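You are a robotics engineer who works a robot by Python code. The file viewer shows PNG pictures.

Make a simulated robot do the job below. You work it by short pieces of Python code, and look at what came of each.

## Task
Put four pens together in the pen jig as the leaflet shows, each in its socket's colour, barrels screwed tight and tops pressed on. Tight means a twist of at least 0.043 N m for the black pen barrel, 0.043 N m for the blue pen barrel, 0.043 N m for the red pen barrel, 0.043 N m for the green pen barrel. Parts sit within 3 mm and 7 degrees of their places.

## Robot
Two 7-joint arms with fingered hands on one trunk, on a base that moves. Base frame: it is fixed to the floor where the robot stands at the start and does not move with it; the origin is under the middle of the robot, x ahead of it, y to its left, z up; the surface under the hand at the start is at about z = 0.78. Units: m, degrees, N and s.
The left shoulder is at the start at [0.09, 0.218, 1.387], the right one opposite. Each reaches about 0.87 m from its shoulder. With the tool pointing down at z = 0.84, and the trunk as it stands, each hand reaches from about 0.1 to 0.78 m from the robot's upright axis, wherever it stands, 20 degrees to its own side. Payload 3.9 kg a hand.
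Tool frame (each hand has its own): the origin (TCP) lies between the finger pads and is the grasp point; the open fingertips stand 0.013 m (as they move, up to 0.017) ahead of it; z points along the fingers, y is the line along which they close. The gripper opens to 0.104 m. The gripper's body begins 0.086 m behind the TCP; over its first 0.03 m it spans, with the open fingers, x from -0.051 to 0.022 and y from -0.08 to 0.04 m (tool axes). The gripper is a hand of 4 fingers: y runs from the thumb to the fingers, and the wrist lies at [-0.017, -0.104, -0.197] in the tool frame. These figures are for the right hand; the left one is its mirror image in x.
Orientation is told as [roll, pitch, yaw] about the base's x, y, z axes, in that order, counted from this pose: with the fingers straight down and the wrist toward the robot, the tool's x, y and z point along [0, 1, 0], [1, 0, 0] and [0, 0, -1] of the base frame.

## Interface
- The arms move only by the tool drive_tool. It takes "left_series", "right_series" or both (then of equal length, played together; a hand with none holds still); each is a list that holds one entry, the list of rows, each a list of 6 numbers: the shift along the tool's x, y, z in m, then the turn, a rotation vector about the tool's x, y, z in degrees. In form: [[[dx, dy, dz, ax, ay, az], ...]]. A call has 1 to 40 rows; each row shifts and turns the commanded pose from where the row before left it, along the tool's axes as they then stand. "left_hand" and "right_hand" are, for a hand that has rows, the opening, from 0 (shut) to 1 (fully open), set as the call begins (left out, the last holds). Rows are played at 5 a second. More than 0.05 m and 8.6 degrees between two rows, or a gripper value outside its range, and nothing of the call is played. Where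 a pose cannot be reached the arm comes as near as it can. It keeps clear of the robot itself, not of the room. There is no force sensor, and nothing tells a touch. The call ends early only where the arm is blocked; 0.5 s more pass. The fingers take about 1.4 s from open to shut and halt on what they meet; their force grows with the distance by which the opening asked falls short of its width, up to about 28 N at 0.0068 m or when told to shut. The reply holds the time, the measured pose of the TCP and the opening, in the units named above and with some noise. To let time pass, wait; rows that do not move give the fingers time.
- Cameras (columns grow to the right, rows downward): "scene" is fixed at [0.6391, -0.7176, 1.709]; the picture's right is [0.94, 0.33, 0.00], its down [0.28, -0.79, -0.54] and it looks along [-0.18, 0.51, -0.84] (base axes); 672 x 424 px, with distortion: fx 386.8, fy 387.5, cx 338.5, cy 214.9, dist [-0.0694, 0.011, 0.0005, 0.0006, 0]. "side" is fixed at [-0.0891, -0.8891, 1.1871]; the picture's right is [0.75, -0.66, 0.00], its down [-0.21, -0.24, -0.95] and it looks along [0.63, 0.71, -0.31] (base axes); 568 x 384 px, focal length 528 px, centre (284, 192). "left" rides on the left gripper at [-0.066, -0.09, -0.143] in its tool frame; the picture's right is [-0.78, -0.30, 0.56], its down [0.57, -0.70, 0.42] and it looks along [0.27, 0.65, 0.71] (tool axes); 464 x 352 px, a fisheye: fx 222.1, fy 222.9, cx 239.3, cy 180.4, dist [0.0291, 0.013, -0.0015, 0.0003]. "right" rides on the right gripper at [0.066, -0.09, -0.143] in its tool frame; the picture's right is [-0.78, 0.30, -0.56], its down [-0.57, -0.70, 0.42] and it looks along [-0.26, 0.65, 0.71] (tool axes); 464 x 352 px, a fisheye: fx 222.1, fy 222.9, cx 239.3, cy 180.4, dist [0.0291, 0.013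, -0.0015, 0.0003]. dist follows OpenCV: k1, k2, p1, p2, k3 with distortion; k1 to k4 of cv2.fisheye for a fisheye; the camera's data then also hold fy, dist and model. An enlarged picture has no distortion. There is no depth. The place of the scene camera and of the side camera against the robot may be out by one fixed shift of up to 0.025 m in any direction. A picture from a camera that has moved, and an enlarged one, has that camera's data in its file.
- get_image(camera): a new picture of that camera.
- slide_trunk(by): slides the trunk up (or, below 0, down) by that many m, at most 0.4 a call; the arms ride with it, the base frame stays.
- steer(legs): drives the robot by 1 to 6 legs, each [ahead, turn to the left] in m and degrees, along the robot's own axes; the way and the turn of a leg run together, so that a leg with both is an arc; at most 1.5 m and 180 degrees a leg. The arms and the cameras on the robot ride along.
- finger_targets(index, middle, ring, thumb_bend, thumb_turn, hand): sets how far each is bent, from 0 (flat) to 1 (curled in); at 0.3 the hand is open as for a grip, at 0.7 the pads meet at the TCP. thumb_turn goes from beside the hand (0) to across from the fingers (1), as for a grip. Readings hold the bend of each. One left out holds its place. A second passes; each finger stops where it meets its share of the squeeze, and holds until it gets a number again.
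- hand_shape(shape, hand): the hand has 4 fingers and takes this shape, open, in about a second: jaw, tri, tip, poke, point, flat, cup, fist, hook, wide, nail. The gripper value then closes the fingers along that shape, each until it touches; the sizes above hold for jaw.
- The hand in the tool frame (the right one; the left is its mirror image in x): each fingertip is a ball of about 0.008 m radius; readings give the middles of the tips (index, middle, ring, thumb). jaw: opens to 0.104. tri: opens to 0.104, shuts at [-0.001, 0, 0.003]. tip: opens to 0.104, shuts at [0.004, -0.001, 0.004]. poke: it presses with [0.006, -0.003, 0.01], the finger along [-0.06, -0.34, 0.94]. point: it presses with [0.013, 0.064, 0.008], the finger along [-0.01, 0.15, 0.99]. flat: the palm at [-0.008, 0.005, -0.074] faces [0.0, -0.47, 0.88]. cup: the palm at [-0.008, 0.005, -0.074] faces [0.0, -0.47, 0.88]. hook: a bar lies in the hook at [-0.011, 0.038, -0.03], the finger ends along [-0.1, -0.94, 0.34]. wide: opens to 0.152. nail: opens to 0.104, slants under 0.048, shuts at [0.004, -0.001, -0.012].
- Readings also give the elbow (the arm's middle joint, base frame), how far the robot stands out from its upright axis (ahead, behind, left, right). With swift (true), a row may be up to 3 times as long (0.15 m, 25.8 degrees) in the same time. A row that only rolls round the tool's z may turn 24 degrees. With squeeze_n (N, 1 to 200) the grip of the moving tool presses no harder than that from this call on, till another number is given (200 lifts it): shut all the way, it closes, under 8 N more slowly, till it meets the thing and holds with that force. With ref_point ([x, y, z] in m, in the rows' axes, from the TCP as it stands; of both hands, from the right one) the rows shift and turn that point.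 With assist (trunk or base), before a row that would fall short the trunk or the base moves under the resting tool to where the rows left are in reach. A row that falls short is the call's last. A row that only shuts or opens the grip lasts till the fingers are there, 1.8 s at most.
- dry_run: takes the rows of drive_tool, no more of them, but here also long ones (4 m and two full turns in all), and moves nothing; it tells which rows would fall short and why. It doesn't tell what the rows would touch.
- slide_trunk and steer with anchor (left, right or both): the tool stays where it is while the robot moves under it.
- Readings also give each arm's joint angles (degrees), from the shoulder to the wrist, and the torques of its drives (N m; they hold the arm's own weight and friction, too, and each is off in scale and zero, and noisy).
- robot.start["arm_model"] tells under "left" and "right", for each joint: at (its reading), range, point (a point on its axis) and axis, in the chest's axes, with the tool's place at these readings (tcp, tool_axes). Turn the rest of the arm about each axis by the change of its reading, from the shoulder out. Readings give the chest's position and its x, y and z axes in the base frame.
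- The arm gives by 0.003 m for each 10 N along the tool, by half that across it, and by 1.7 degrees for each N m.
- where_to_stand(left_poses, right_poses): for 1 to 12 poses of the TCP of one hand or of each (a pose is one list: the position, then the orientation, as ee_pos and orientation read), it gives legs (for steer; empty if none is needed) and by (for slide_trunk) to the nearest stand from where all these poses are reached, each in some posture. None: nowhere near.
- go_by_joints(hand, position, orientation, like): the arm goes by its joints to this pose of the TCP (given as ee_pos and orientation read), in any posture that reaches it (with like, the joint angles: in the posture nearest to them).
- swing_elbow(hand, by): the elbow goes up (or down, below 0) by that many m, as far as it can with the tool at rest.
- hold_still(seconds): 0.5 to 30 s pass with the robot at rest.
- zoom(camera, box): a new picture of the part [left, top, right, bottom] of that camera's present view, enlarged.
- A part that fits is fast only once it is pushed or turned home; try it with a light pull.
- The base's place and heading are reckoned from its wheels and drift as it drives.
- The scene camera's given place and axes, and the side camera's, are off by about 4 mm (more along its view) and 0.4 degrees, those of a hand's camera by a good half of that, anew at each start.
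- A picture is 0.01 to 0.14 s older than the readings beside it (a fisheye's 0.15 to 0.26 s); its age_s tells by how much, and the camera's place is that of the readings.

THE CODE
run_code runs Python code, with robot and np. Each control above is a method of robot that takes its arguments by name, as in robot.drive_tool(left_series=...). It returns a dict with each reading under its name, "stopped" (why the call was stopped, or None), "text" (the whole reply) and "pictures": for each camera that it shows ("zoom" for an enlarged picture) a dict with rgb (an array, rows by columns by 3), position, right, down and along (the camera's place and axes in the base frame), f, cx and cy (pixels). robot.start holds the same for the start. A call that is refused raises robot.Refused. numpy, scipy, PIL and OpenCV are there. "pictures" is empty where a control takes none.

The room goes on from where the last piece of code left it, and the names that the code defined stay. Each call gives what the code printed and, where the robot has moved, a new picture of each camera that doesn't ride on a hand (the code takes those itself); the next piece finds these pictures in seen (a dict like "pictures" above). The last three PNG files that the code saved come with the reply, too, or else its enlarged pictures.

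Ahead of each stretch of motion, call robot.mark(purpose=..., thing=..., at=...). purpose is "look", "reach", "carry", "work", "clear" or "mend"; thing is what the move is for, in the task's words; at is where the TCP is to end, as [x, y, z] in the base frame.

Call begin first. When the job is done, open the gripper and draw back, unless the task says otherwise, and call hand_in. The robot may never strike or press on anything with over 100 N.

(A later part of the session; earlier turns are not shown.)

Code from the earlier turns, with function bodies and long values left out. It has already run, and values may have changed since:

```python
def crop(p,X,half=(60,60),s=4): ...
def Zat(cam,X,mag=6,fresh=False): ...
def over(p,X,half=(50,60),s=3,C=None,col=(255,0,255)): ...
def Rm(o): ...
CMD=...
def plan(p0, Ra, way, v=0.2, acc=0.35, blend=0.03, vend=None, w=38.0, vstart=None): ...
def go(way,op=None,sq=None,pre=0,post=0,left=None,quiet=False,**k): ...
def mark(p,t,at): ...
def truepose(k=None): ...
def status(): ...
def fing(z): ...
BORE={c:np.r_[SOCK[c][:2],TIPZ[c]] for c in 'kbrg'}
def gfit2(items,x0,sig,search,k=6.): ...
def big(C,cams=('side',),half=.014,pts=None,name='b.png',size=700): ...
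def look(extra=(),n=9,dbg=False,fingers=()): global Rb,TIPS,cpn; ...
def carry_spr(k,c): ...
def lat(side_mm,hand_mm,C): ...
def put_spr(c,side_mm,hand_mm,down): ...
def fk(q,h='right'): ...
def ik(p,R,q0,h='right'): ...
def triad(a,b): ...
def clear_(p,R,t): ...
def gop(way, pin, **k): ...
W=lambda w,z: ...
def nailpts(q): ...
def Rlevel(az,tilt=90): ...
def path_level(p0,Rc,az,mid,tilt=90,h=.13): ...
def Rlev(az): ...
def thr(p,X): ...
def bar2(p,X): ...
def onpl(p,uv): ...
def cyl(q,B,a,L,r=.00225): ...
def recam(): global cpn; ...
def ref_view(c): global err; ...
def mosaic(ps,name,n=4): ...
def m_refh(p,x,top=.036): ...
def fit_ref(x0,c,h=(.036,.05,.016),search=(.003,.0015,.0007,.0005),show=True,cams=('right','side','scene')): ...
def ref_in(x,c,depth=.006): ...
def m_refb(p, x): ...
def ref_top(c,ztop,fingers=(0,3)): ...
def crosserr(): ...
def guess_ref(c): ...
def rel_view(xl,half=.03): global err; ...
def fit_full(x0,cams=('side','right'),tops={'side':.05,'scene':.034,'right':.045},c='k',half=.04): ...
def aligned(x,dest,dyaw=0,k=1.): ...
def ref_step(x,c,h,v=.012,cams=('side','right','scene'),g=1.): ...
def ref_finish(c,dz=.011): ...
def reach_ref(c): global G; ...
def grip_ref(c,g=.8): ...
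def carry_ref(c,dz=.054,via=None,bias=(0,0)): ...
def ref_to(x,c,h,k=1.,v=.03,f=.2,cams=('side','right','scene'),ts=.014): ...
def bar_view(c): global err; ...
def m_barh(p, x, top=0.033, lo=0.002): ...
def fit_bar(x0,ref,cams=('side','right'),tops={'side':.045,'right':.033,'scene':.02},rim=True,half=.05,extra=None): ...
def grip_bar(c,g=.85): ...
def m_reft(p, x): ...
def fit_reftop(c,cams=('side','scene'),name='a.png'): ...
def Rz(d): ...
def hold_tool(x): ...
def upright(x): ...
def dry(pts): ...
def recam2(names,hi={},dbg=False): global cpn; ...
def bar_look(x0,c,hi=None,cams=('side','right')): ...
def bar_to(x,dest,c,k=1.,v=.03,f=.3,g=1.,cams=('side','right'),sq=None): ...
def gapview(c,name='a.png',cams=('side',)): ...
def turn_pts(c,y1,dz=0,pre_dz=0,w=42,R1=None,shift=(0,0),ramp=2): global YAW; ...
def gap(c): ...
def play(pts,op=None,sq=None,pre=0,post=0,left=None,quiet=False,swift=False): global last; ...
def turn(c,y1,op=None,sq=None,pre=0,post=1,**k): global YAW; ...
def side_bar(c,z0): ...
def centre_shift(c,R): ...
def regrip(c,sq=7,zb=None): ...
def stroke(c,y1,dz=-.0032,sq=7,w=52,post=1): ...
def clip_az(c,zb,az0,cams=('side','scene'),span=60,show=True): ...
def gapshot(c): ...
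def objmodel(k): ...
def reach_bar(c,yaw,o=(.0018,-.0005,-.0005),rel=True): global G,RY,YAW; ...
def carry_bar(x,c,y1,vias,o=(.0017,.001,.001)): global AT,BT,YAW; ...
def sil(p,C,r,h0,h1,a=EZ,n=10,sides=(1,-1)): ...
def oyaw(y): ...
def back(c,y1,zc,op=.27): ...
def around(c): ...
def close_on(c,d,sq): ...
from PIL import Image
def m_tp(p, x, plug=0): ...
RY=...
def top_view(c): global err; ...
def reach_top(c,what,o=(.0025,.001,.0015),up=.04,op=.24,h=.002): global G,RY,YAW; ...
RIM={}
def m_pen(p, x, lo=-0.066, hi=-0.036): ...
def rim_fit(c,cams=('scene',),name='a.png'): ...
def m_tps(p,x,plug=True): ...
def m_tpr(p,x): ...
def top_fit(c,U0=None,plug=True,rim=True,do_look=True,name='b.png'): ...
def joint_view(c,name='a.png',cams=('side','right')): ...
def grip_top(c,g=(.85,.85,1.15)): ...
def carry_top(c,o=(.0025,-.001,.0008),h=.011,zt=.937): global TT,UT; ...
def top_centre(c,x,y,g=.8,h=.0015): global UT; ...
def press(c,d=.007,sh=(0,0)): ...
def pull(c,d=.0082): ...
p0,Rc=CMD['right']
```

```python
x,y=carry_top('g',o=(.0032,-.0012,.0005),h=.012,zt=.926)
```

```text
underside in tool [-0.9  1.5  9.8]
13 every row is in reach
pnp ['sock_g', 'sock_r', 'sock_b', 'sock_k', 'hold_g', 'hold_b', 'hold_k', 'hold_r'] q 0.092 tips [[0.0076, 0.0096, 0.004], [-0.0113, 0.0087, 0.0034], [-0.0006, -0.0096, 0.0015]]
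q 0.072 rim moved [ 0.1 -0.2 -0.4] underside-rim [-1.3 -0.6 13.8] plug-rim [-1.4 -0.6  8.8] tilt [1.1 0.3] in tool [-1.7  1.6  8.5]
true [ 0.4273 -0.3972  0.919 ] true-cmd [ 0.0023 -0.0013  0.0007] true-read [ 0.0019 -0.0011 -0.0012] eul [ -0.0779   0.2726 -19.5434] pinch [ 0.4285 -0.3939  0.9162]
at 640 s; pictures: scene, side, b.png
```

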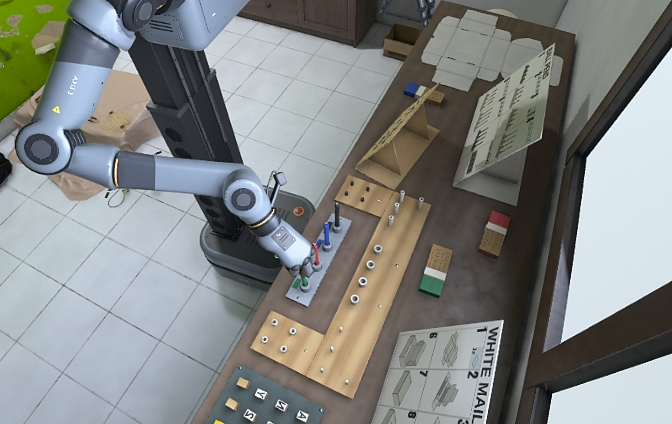

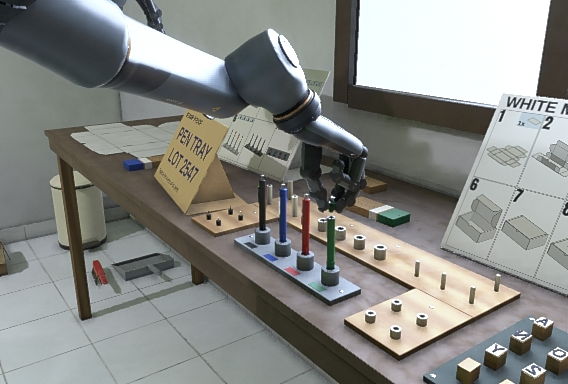

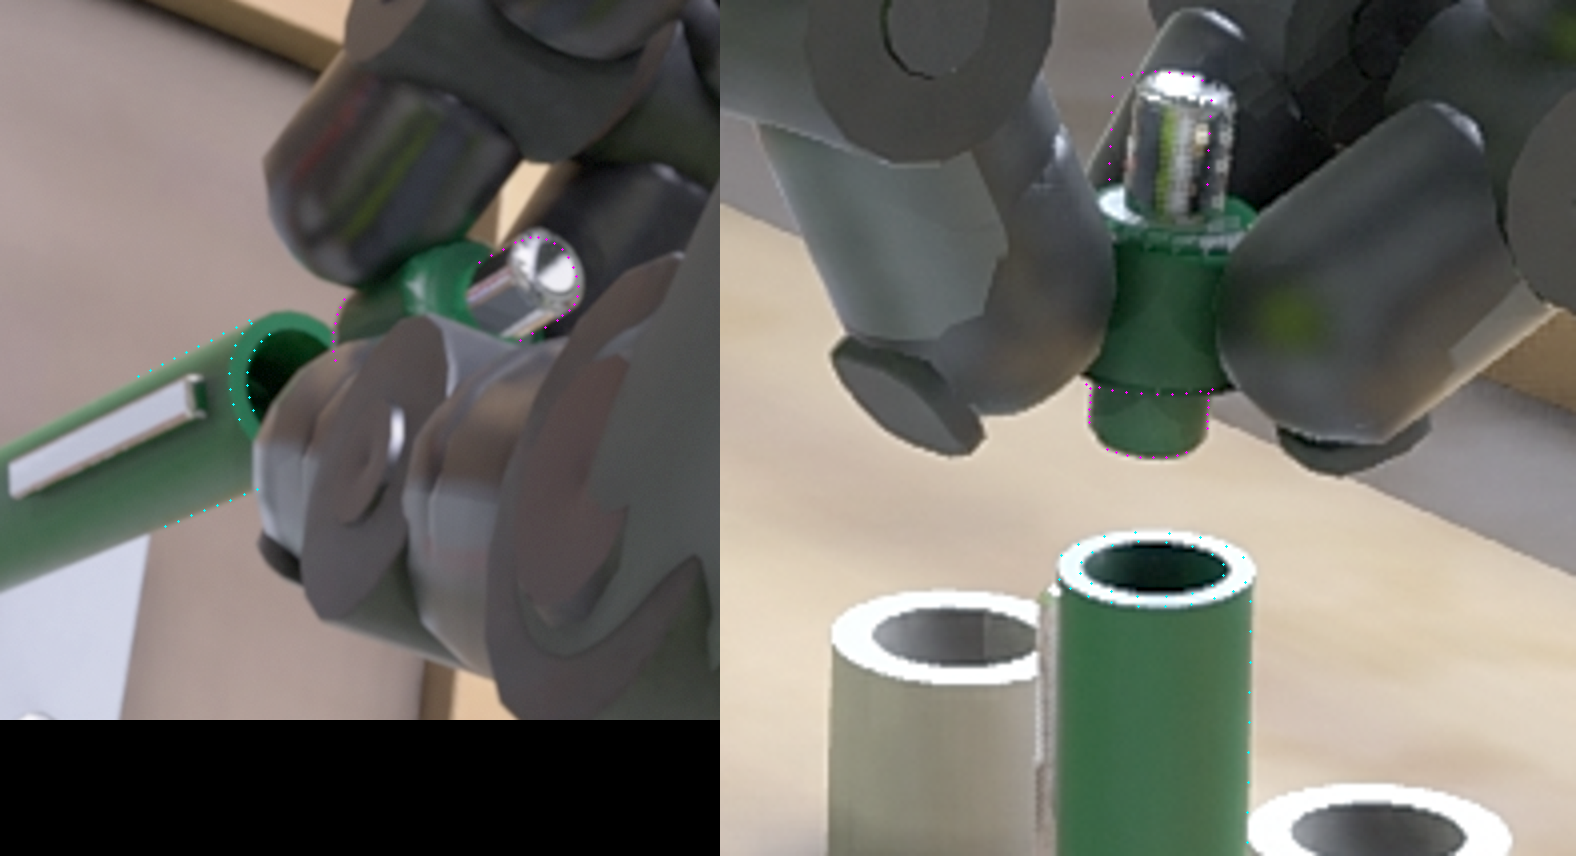

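```python
TT=np.radians([4.5,-3.])
x,y=top_fit('g',U0=x[:3]+[.0002,-.0002,0],do_look=False)
```

```text
q 0.066 rim moved [ 0.2 -0.2 -0.4] underside-rim [-1.2 -0.7 13.7] plug-rim [-1.6 -0.5  8.7] tilt [ 3.7 -2. ] in tool [-1.7  1.7  8.6]
at 640 s; pictures: b.png
```

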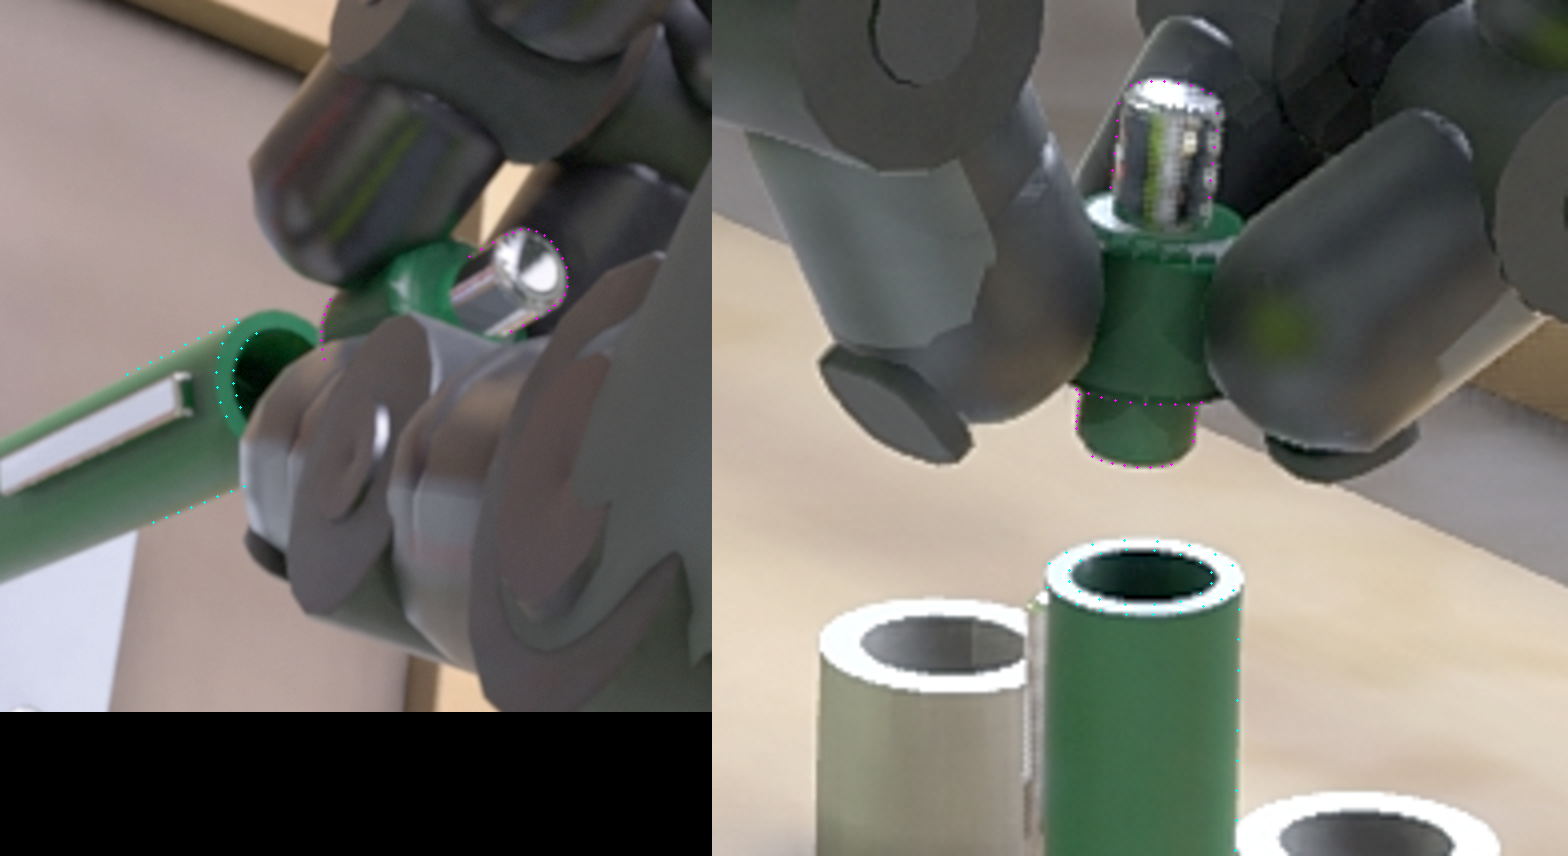

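```python
x[3:]=np.radians([4.,-2.3]);RIM['g'][:3]=y
p,R=truepose();UT=R.T@(x[:3]-p)
dest=y+[0,0,.008];dest[:2]=x[:2]+.85*(dest[:2]-x[:2])
tg,Rn=aligned(x,dest,k=1.)
go([(tg,Rn,.015)],post=2,w=8,quiet=True)
TT=np.zeros(2)
x,y=top_fit('g')
```

```text
pnp ['sock_g', 'sock_b', 'sock_r', 'sock_k', 'hold_b', 'hold_g', 'hold_r', 'hold_k'] q 0.083 tips [[0.0077, 0.0096, 0.004], [-0.0114, 0.0087, 0.0035], [-0.0005, -0.0096, 0.0015]]
q 0.072 rim moved [-0.1 -0.1  0.1] underside-rim [-0.3  0.2  8.2] plug-rim [-0.2  0.2  3.2] tilt [-0.7  0.3] in tool [-1.6  1.6  8.4]
at 641 s; pictures: scene, side, b.png
```

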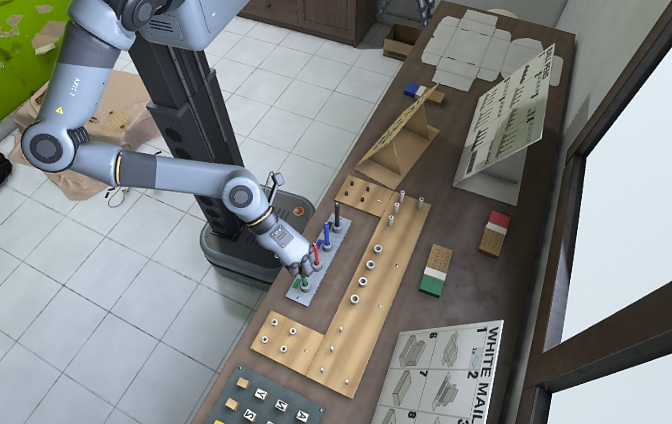

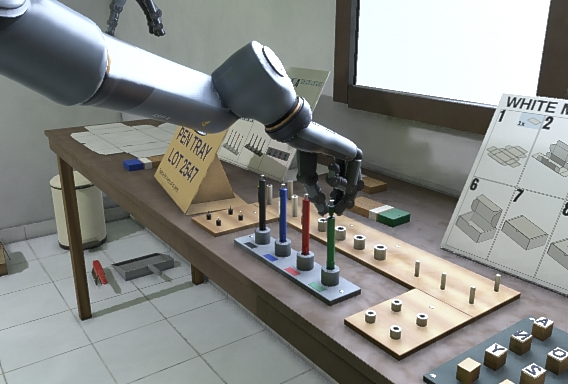

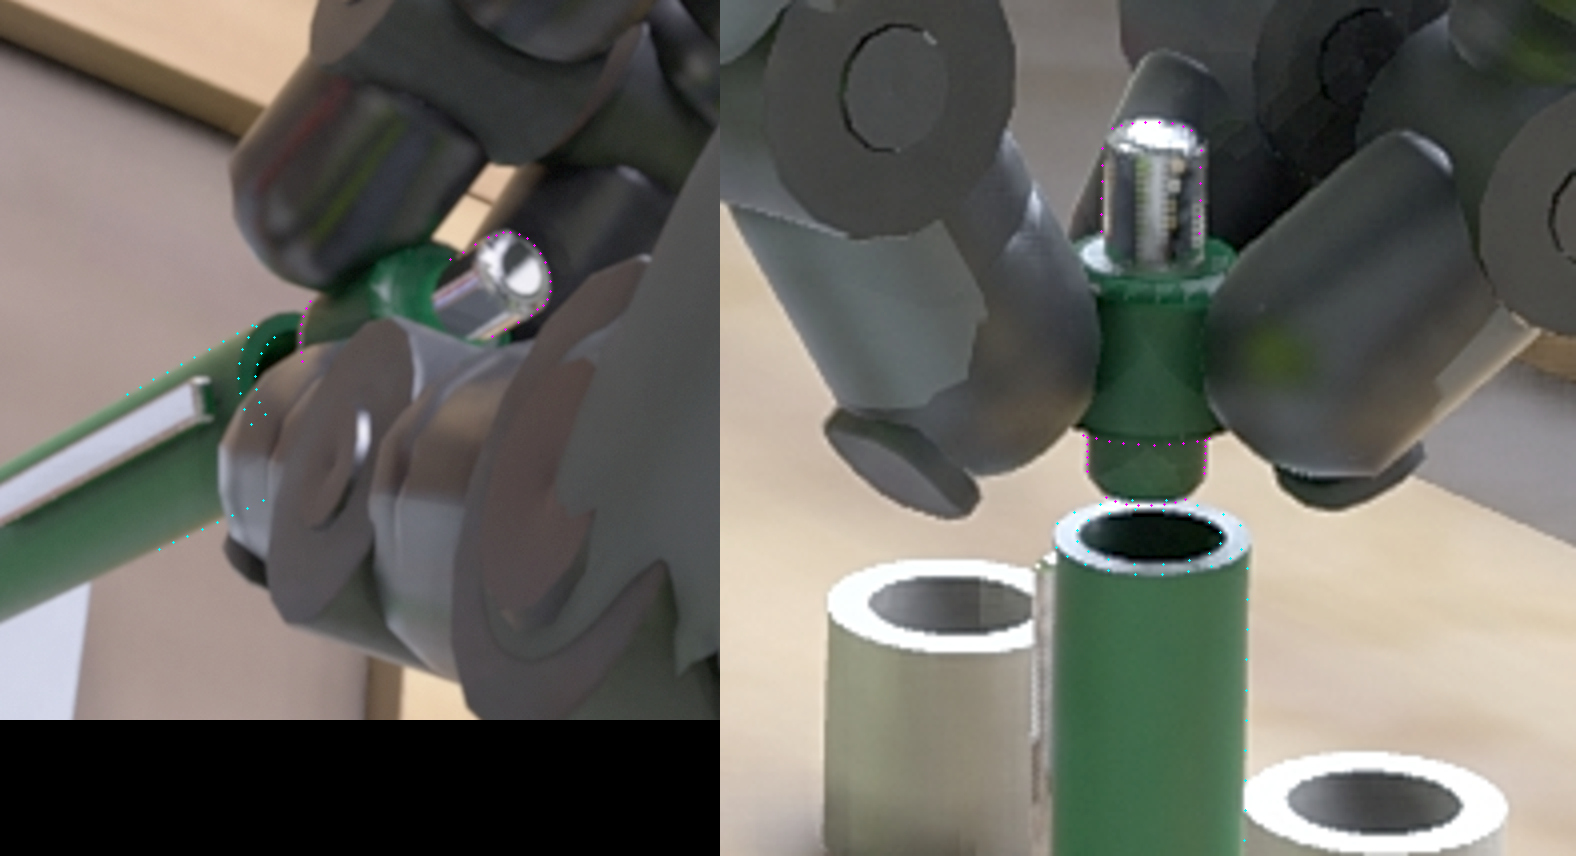

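```python
p0,Rc=CMD['right']
mark('work','green top',p0-[0,0,.015])
r=go([(p0+[0,0,-.007],Rc,.012),(p0+[.0015,.0003,-.0084],Rc,.008)],post=2,blend=.001,quiet=True)
look(['sock_g'],fingers=(0,1,3));status();print(r['right_fingertips'],r['right_joint torques'])
RIM['g']=np.r_[BORE['g'][:2],.8967,0,0]
joint_view('g')
```

```text
pnp ['sock_g', 'sock_b', 'sock_r', 'sock_k', 'hold_b', 'hold_g', 'hold_r', 'hold_k'] q 0.084 tips [[0.0071, 0.0082, 0.003], [-0.0109, 0.009, 0.0028], [-0.0012, -0.0115, 0.002]]
true [ 0.4299 -0.3956  0.9055] true-cmd [ 0.0029 -0.001   0.0015] true-read [ 0.0035 -0.0003 -0.0005] eul [ -0.8967  -4.296  -19.5357] pinch [ 0.4295 -0.3924  0.9028]
[[0.007, 0.0079, 0.0031], [-0.0109, 0.009, 0.0028], [-0.0301, -0.004, -0.0646], [-0.0012, -0.0114, 0.002]] [2.16, 7.15, 6.06, 5.68, -0.92, 0.18, -0.01]
[(700, 700, 3), (714, 714, 3)]
at 643 s; pictures: scene, side, a.png
```

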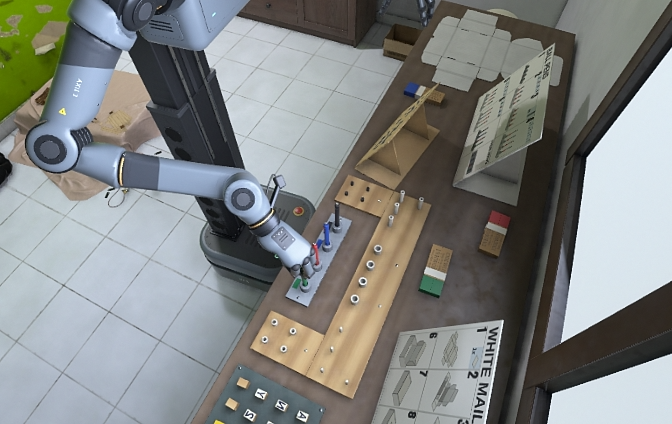

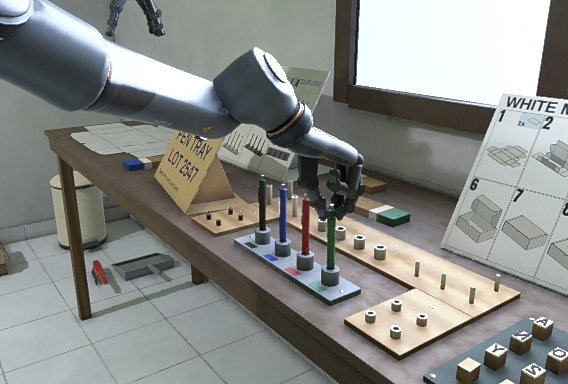

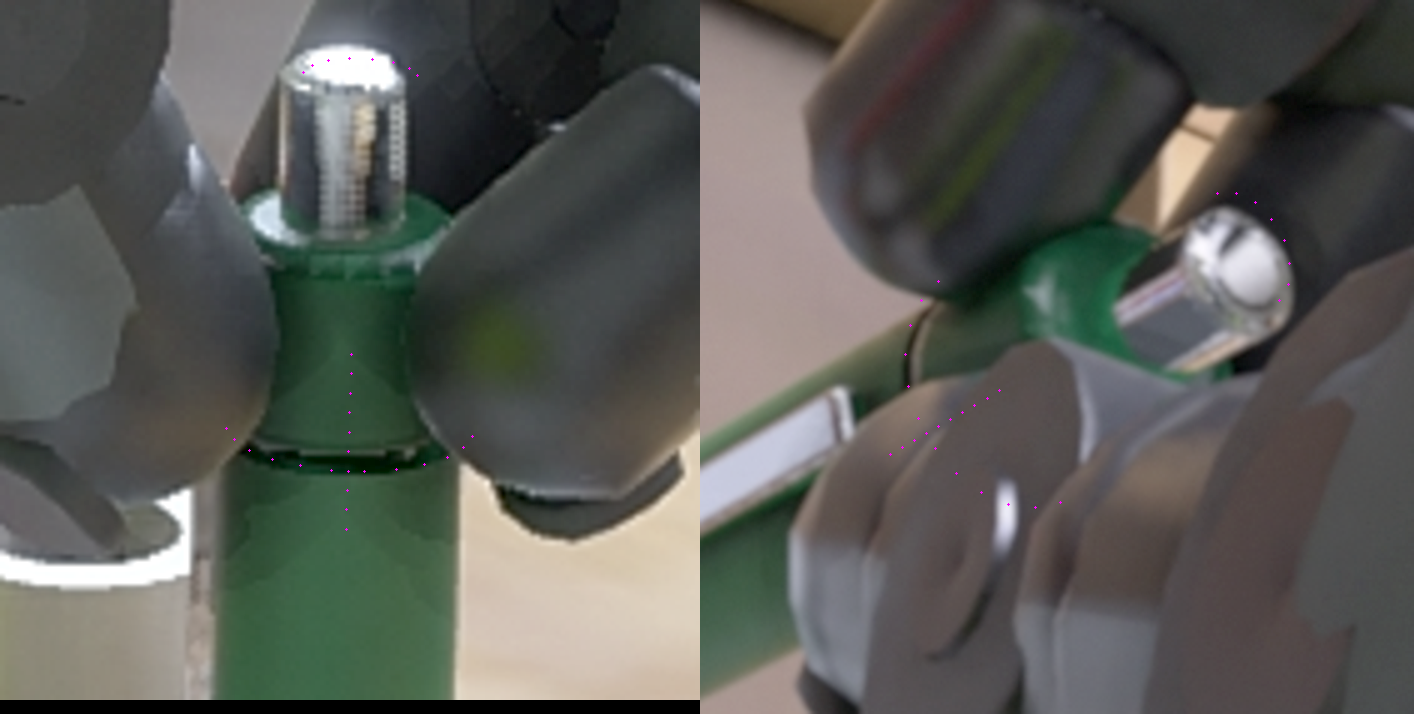

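```python
press('g',.0067,sh=(.0002,0))
```

```text
pnp ['sock_g', 'sock_b', 'sock_r', 'sock_k', 'hold_b', 'hold_g', 'hold_r', 'hold_k'] q 0.075 tips [[0.007, 0.0079, 0.0031], [-0.0109, 0.0073, 0.0034], [-0.0012, -0.0088, 0.0023]]
true [ 0.4307 -0.3962  0.9028] true-cmd [ 0.0035 -0.0016  0.0055] true-read [ 0.0022 -0.0011 -0.0014] eul [ -0.7904  -4.6425 -19.4857] pinch [ 0.4314 -0.3935  0.9   ]
[[0.007, 0.0079, 0.0031], [-0.0108, 0.0072, 0.0033], [-0.0297, -0.004, -0.0643], [-0.0012, -0.0088, 0.0022]] [-0.77, 5.81, 3.3, 2.85, 0.05, -0.44, -0.06]
[(700, 700, 3), (714, 714, 3)]
[(564, 564, 3)]
at 644 s; pictures: scene, side, a.png, c.png
```

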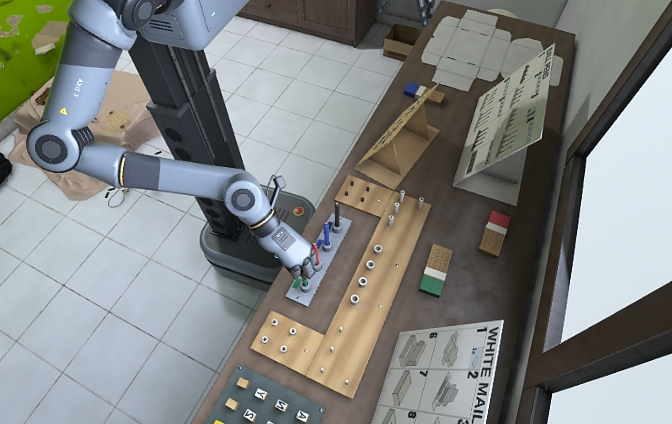

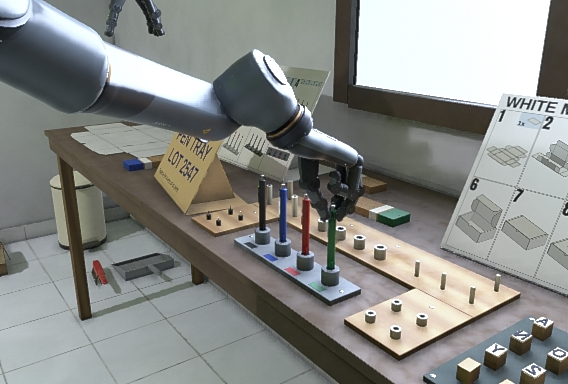

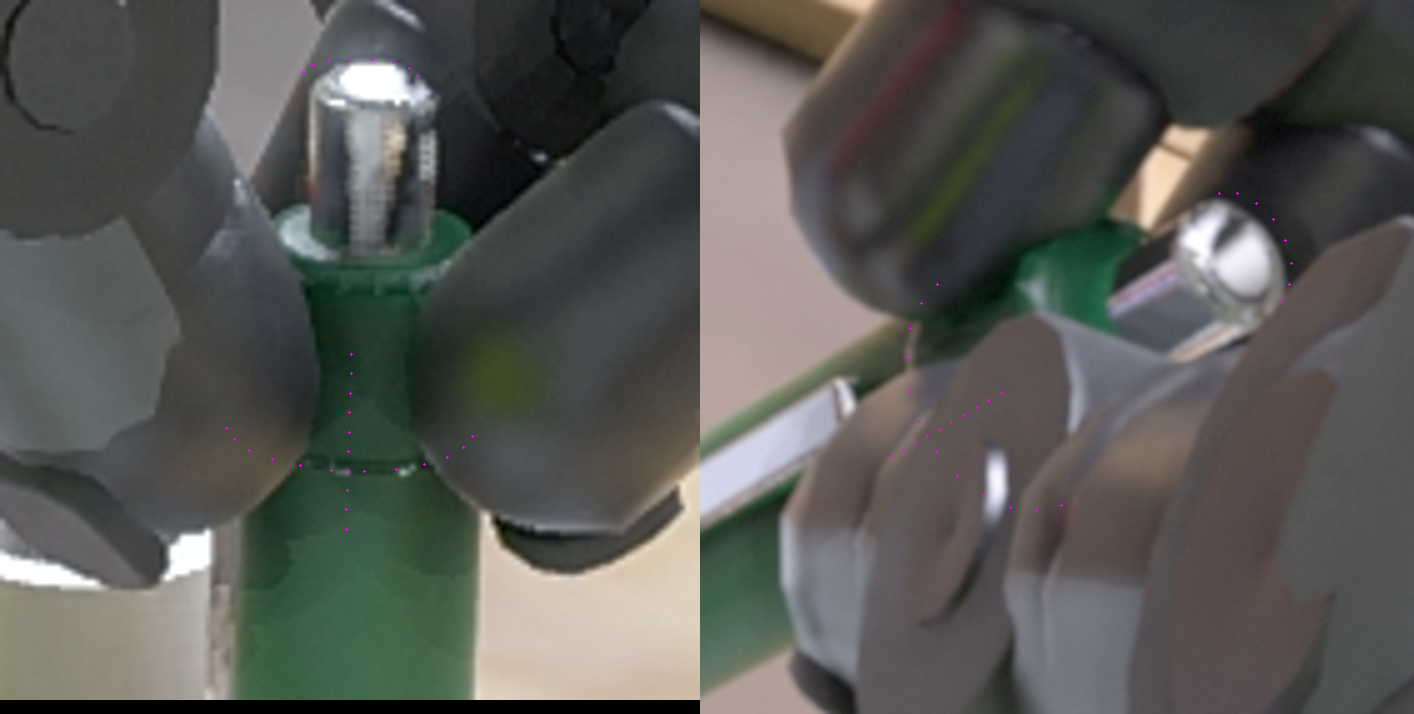

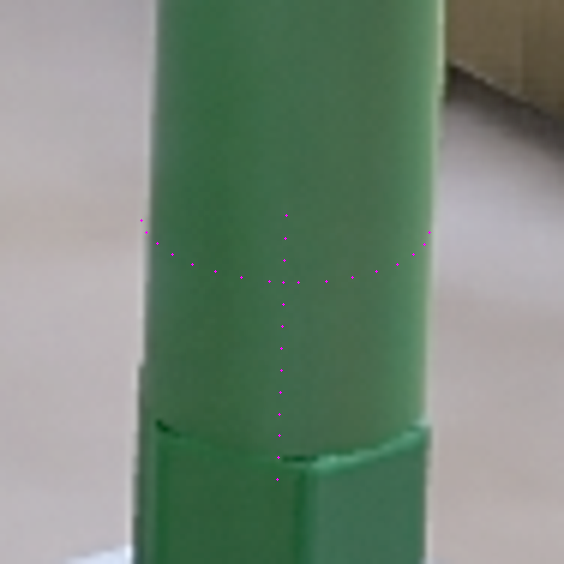

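```python
pull('g',.0078)
```

```text
pnp ['sock_g', 'sock_b', 'sock_r', 'sock_k', 'hold_b', 'hold_g', 'hold_r', 'hold_k'] q 0.081 tips [[0.007, 0.0079, 0.0031], [-0.0108, 0.0072, 0.0034], [-0.0008, -0.0095, 0.0034]]
true [ 0.4301 -0.3961  0.9051] true-cmd [ 0.0029 -0.0015  0.0001] true-read [ 0.002  -0.001  -0.0015] eul [ -0.9     -4.1908 -19.5654] pinch [ 0.4306 -0.3931  0.9018]
[[0.007, 0.0079, 0.0031], [-0.0108, 0.0072, 0.0033], [-0.0297, -0.004, -0.0643], [-0.0008, -0.0095, 0.0034]] [2.39, 7.52, 6.81, 6.37, -1.18, 0.3, 0.03]
[(700, 700, 3), (720, 720, 3)]
[(564, 564, 3)]
at 645 s; pictures: scene, side, a.png, c.png
```

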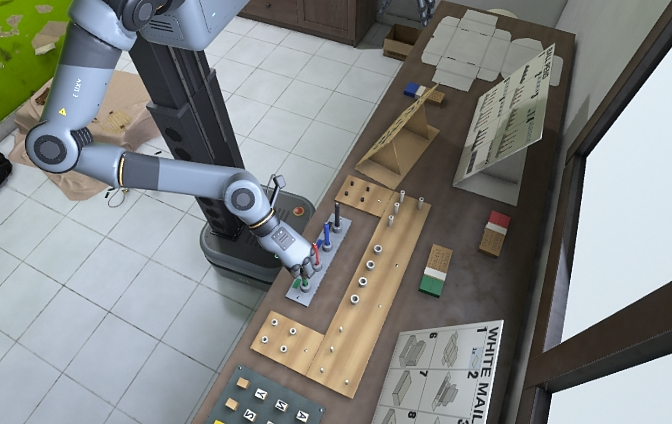

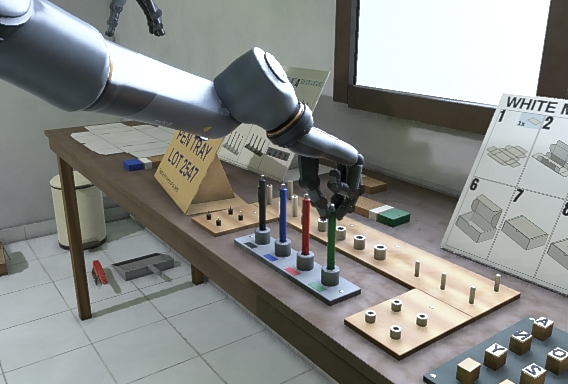

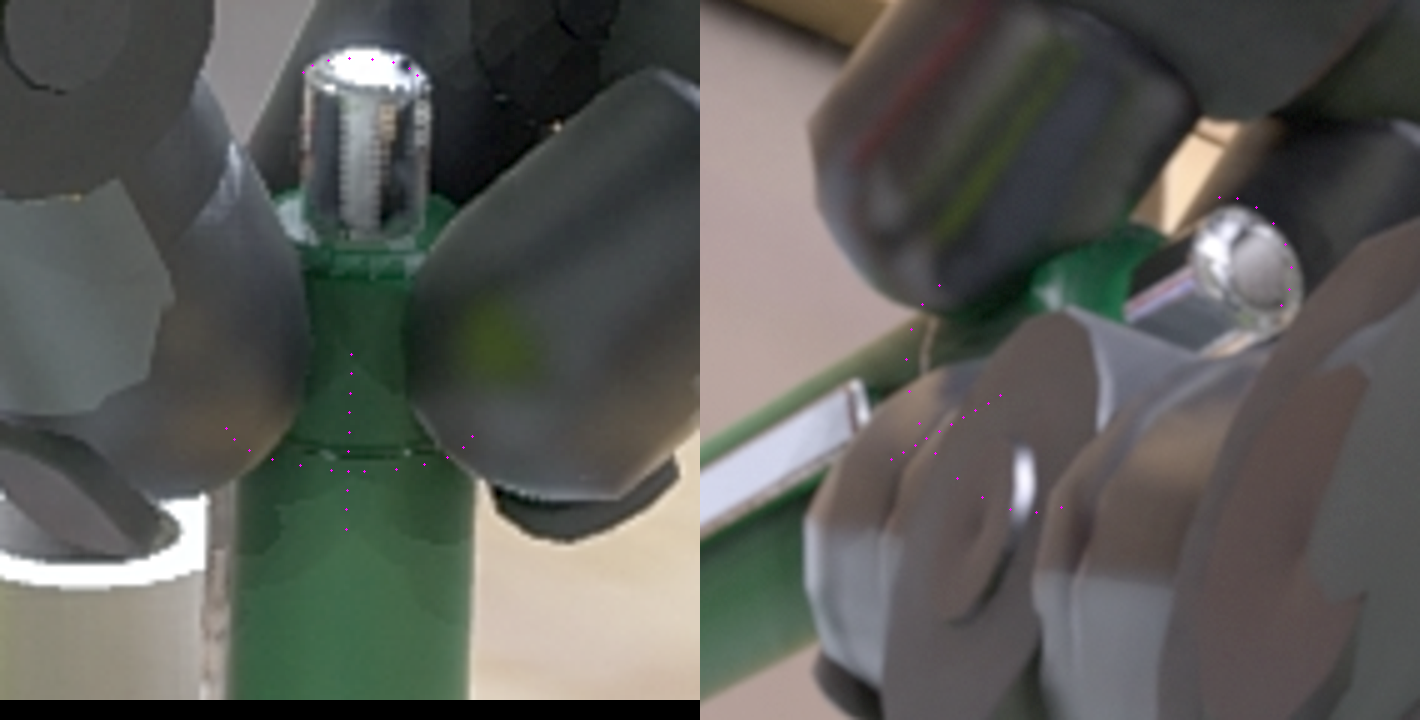

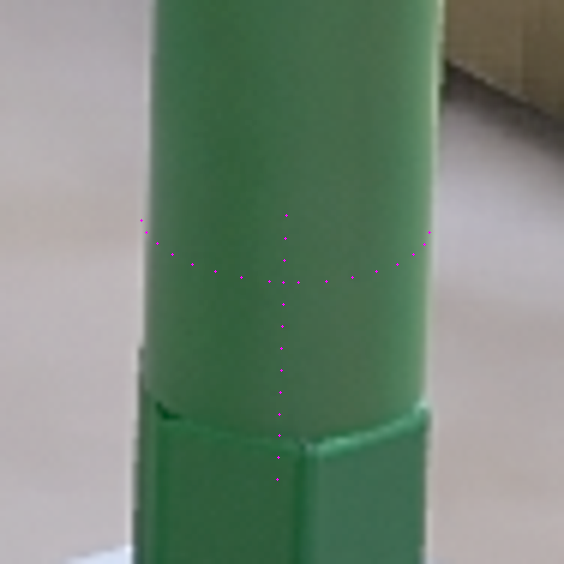

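```python
p0,Rc=CMD['right']
go([(p0+[0,0,-.0018],Rc,.015)],post=1,quiet=True)
p0,Rc=CMD['right'];end=np.array([.36,-.36,1.08])
pts=plan(p0,Rc,[(p0+[0,0,.014],Rc,.08),(p0+[0,0,.075],RY,.16),(end,Rm([0,0,0]))],blend=.025)
assert dry(pts)
mark('clear','green pen',end)
play([],op=.27,pre=1,quiet=True)
k=next(i for i,q in enumerate(pts) if q[0][2]>p0[2]+.04)+1
play(pts[:k],quiet=True) if False else None
r=play(pts,op=.5,post=2)
ims=[]
for c in 'kbrg':
    C=np.r_[BORE[c][:2],.862]
    z=Zat('side',C,4);sc=z['f']/((C-z['position'])@z['along'])
    ims.append(over(z,np.array([[*BORE[c][:2],h] for h in(.827,.897,.915)]),(int(.024*sc),int(.066*sc)),3,C=C))
mosaic(ims,'a.png',4)
big(np.array([.441,-.305,.862]),cams=('scene',),half=.125,size=1000,name='c.png')
```

```text
9 every row is in reach
t 651.0 stop None pos [0.3596, -0.3616, 1.0808] cmd [ 0.36 -0.36  1.08] ori [0.3, -0.1, 0.4] w 0.0501 tips [[0.0106, 0.0344, 0.0043], [-0.0111, 0.0347, 0.0036], [-0.0301, -0.007, -0.0539], [0.0009, -0.0352, 0.0025]]
[(1216, 1216, 3)]
at 651 s; pictures: scene, side, a.png, c.png
```

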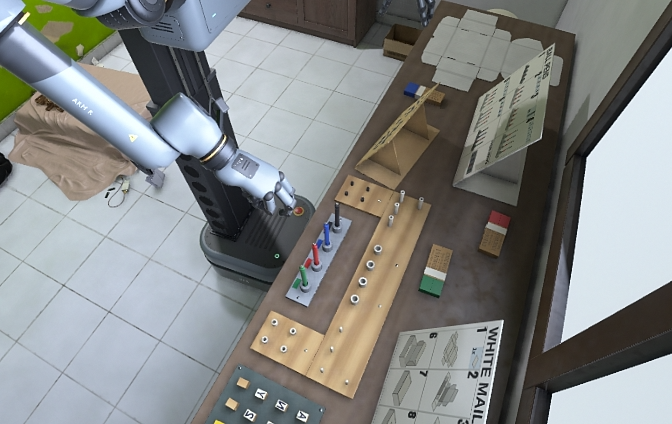

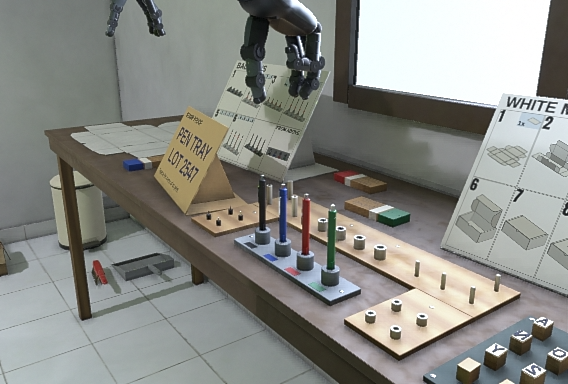

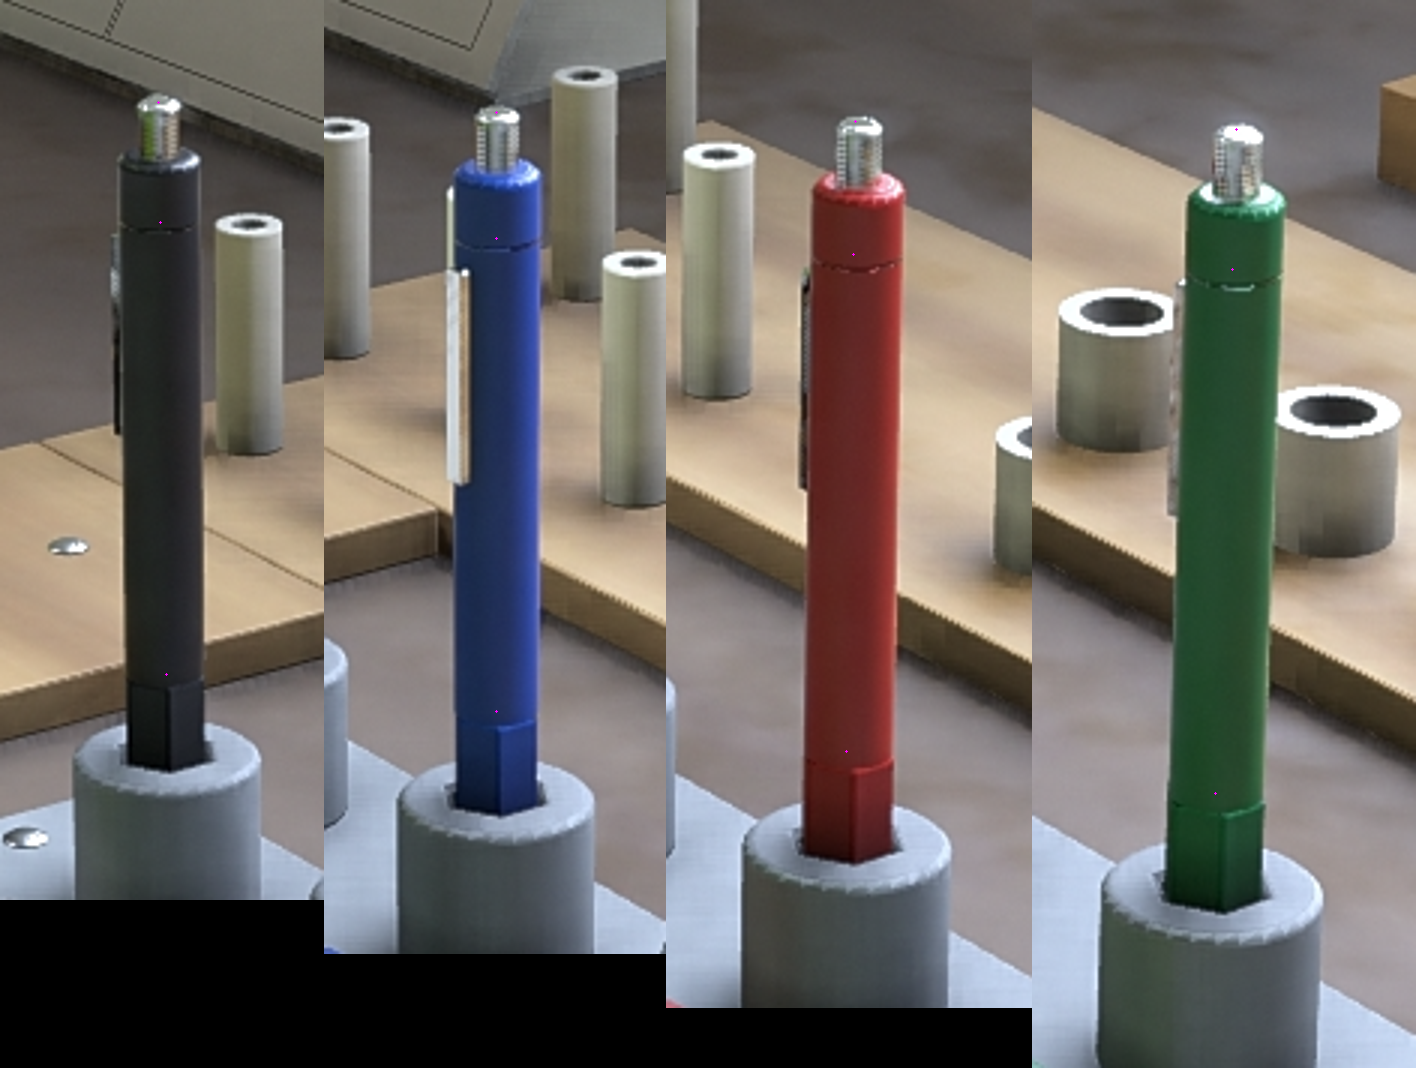

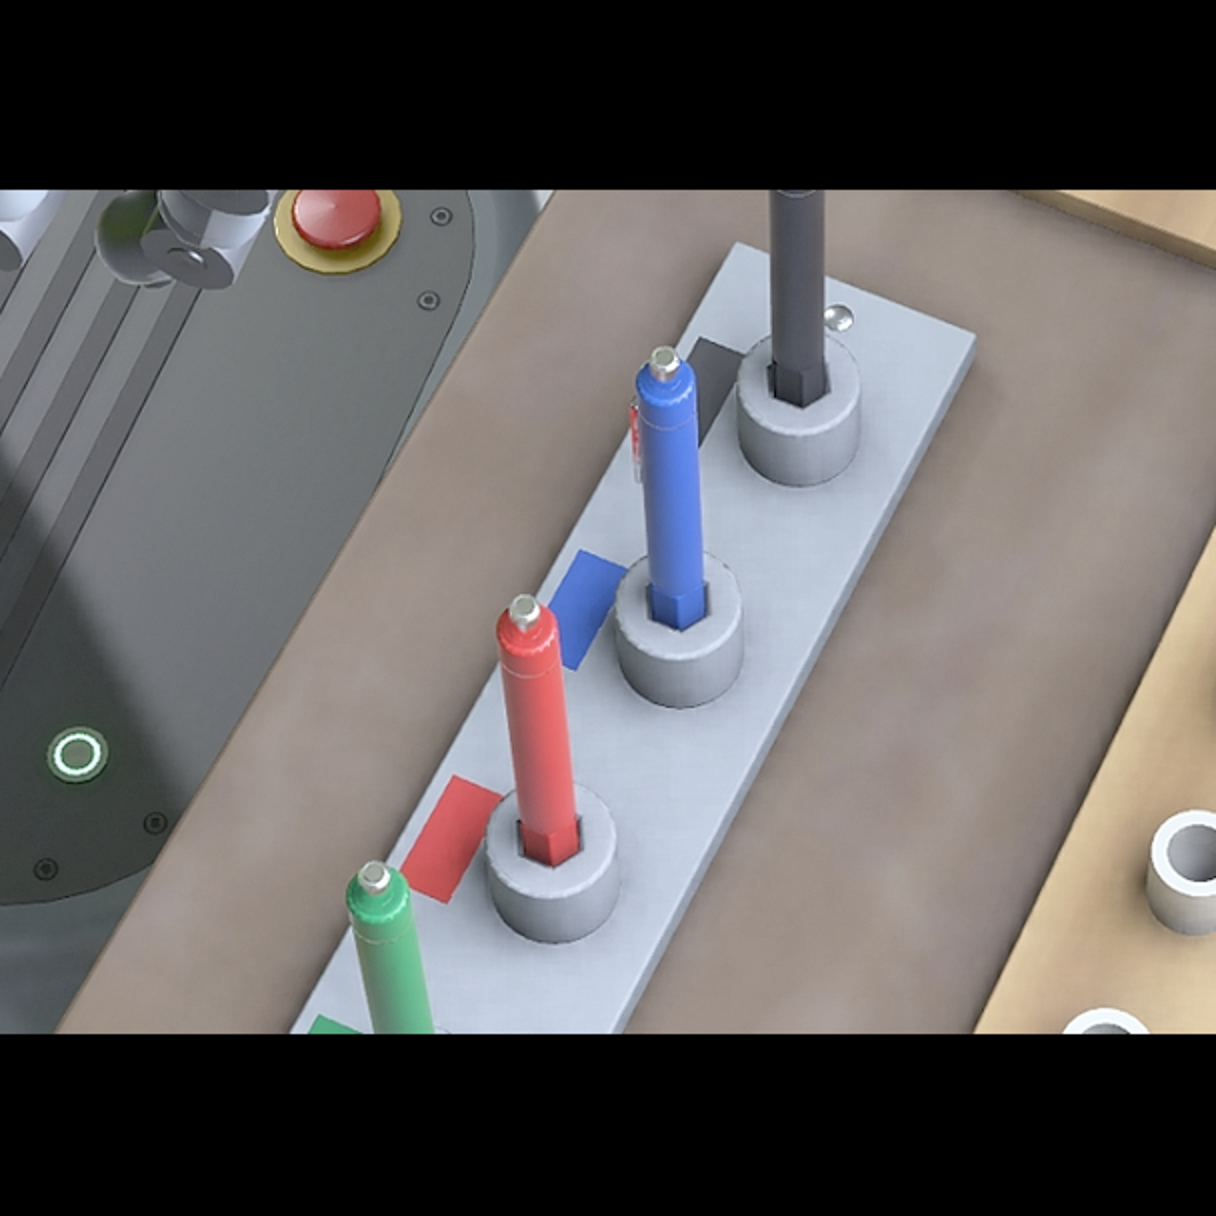

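```python
ims=[]
for h in (.903,.826):
    for c in 'kbrg':
        C=np.r_[BORE[c][:2],h];z=Zat('side',C,6);sc=z['f']/((C-z['position'])@z['along']);hh=int(.016*sc)
        q=crop(z,C,(hh,hh),3)['rgb'];ims.append(np.array(Image.fromarray((255*(q/255)**.7).astype(np.uint8)).resize((440,440),Image.LANCZOS)))
mosaic(ims,'a.png',4)
now=robot.get_image(camera='scene')['pictures']['scene']['rgb'];st=robot.start['pictures']['scene']['rgb']
mosaic([st,now],'b.png',2)
for c in 'kbrg':
    B=np.r_[BORE[c][:2],.897]
    items=[(Zat(cam,B,6),lambda p,x:(p,)+m_tp(p,x)) for cam in('side','scene')]
    x,q=gfit2(items,[*B,0,0],[.001,.001,.0005,.01,.01],(.001,.0008,.0005),k=2.);print(c,'top vs place mm',((x[:3]-B)*1e3).round(1),'tilt',np.degrees(x[3:]).round(1))
```

```text
k top vs place mm [-0.1 -0.3  0.5] tilt [-0.2  0.2]
b top vs place mm [-0.  -0.3  0.3] tilt [-0.5 -0. ]
r top vs place mm [ 0.2 -0.4  0.1] tilt [-0.1 -0.1]
g top vs place mm [ 0.1 -0.1  0. ] tilt [-0.  0.]
at 651 s; pictures: a.png, b.png
```

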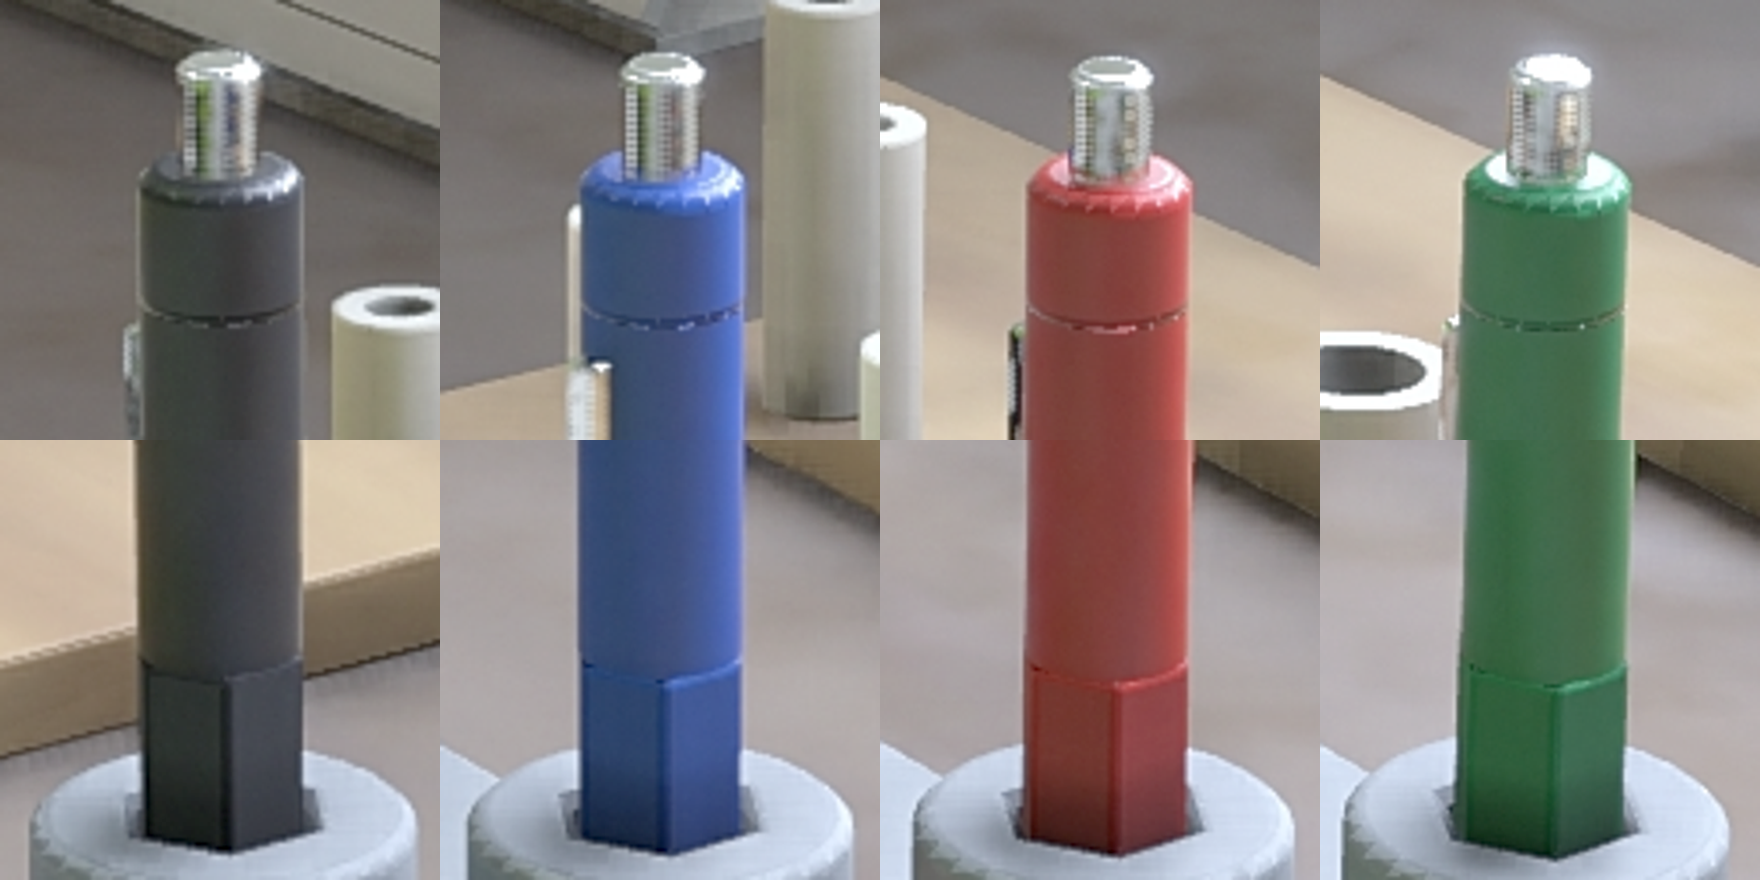

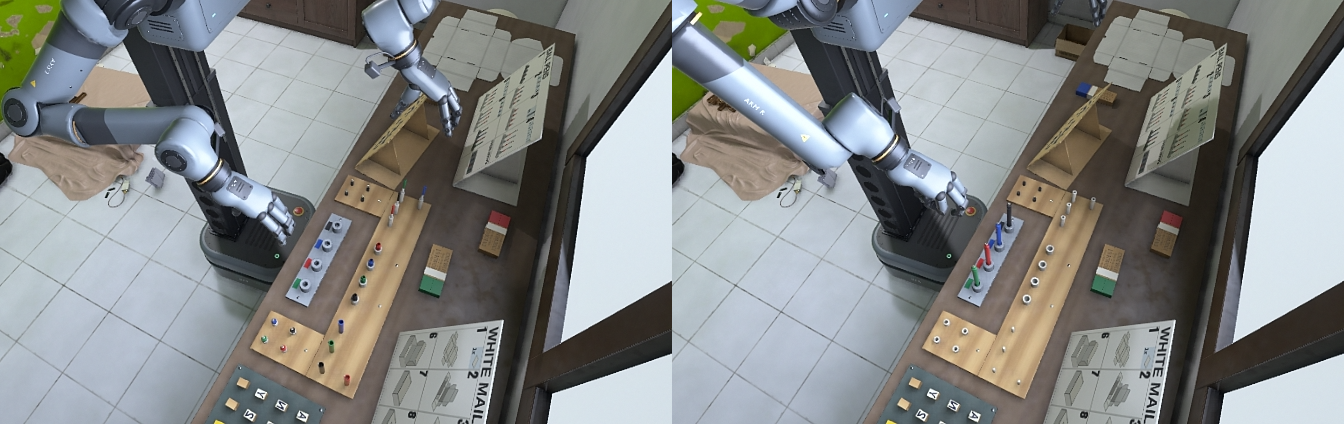

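Request:
hand_in()

```text
Handed in.
```

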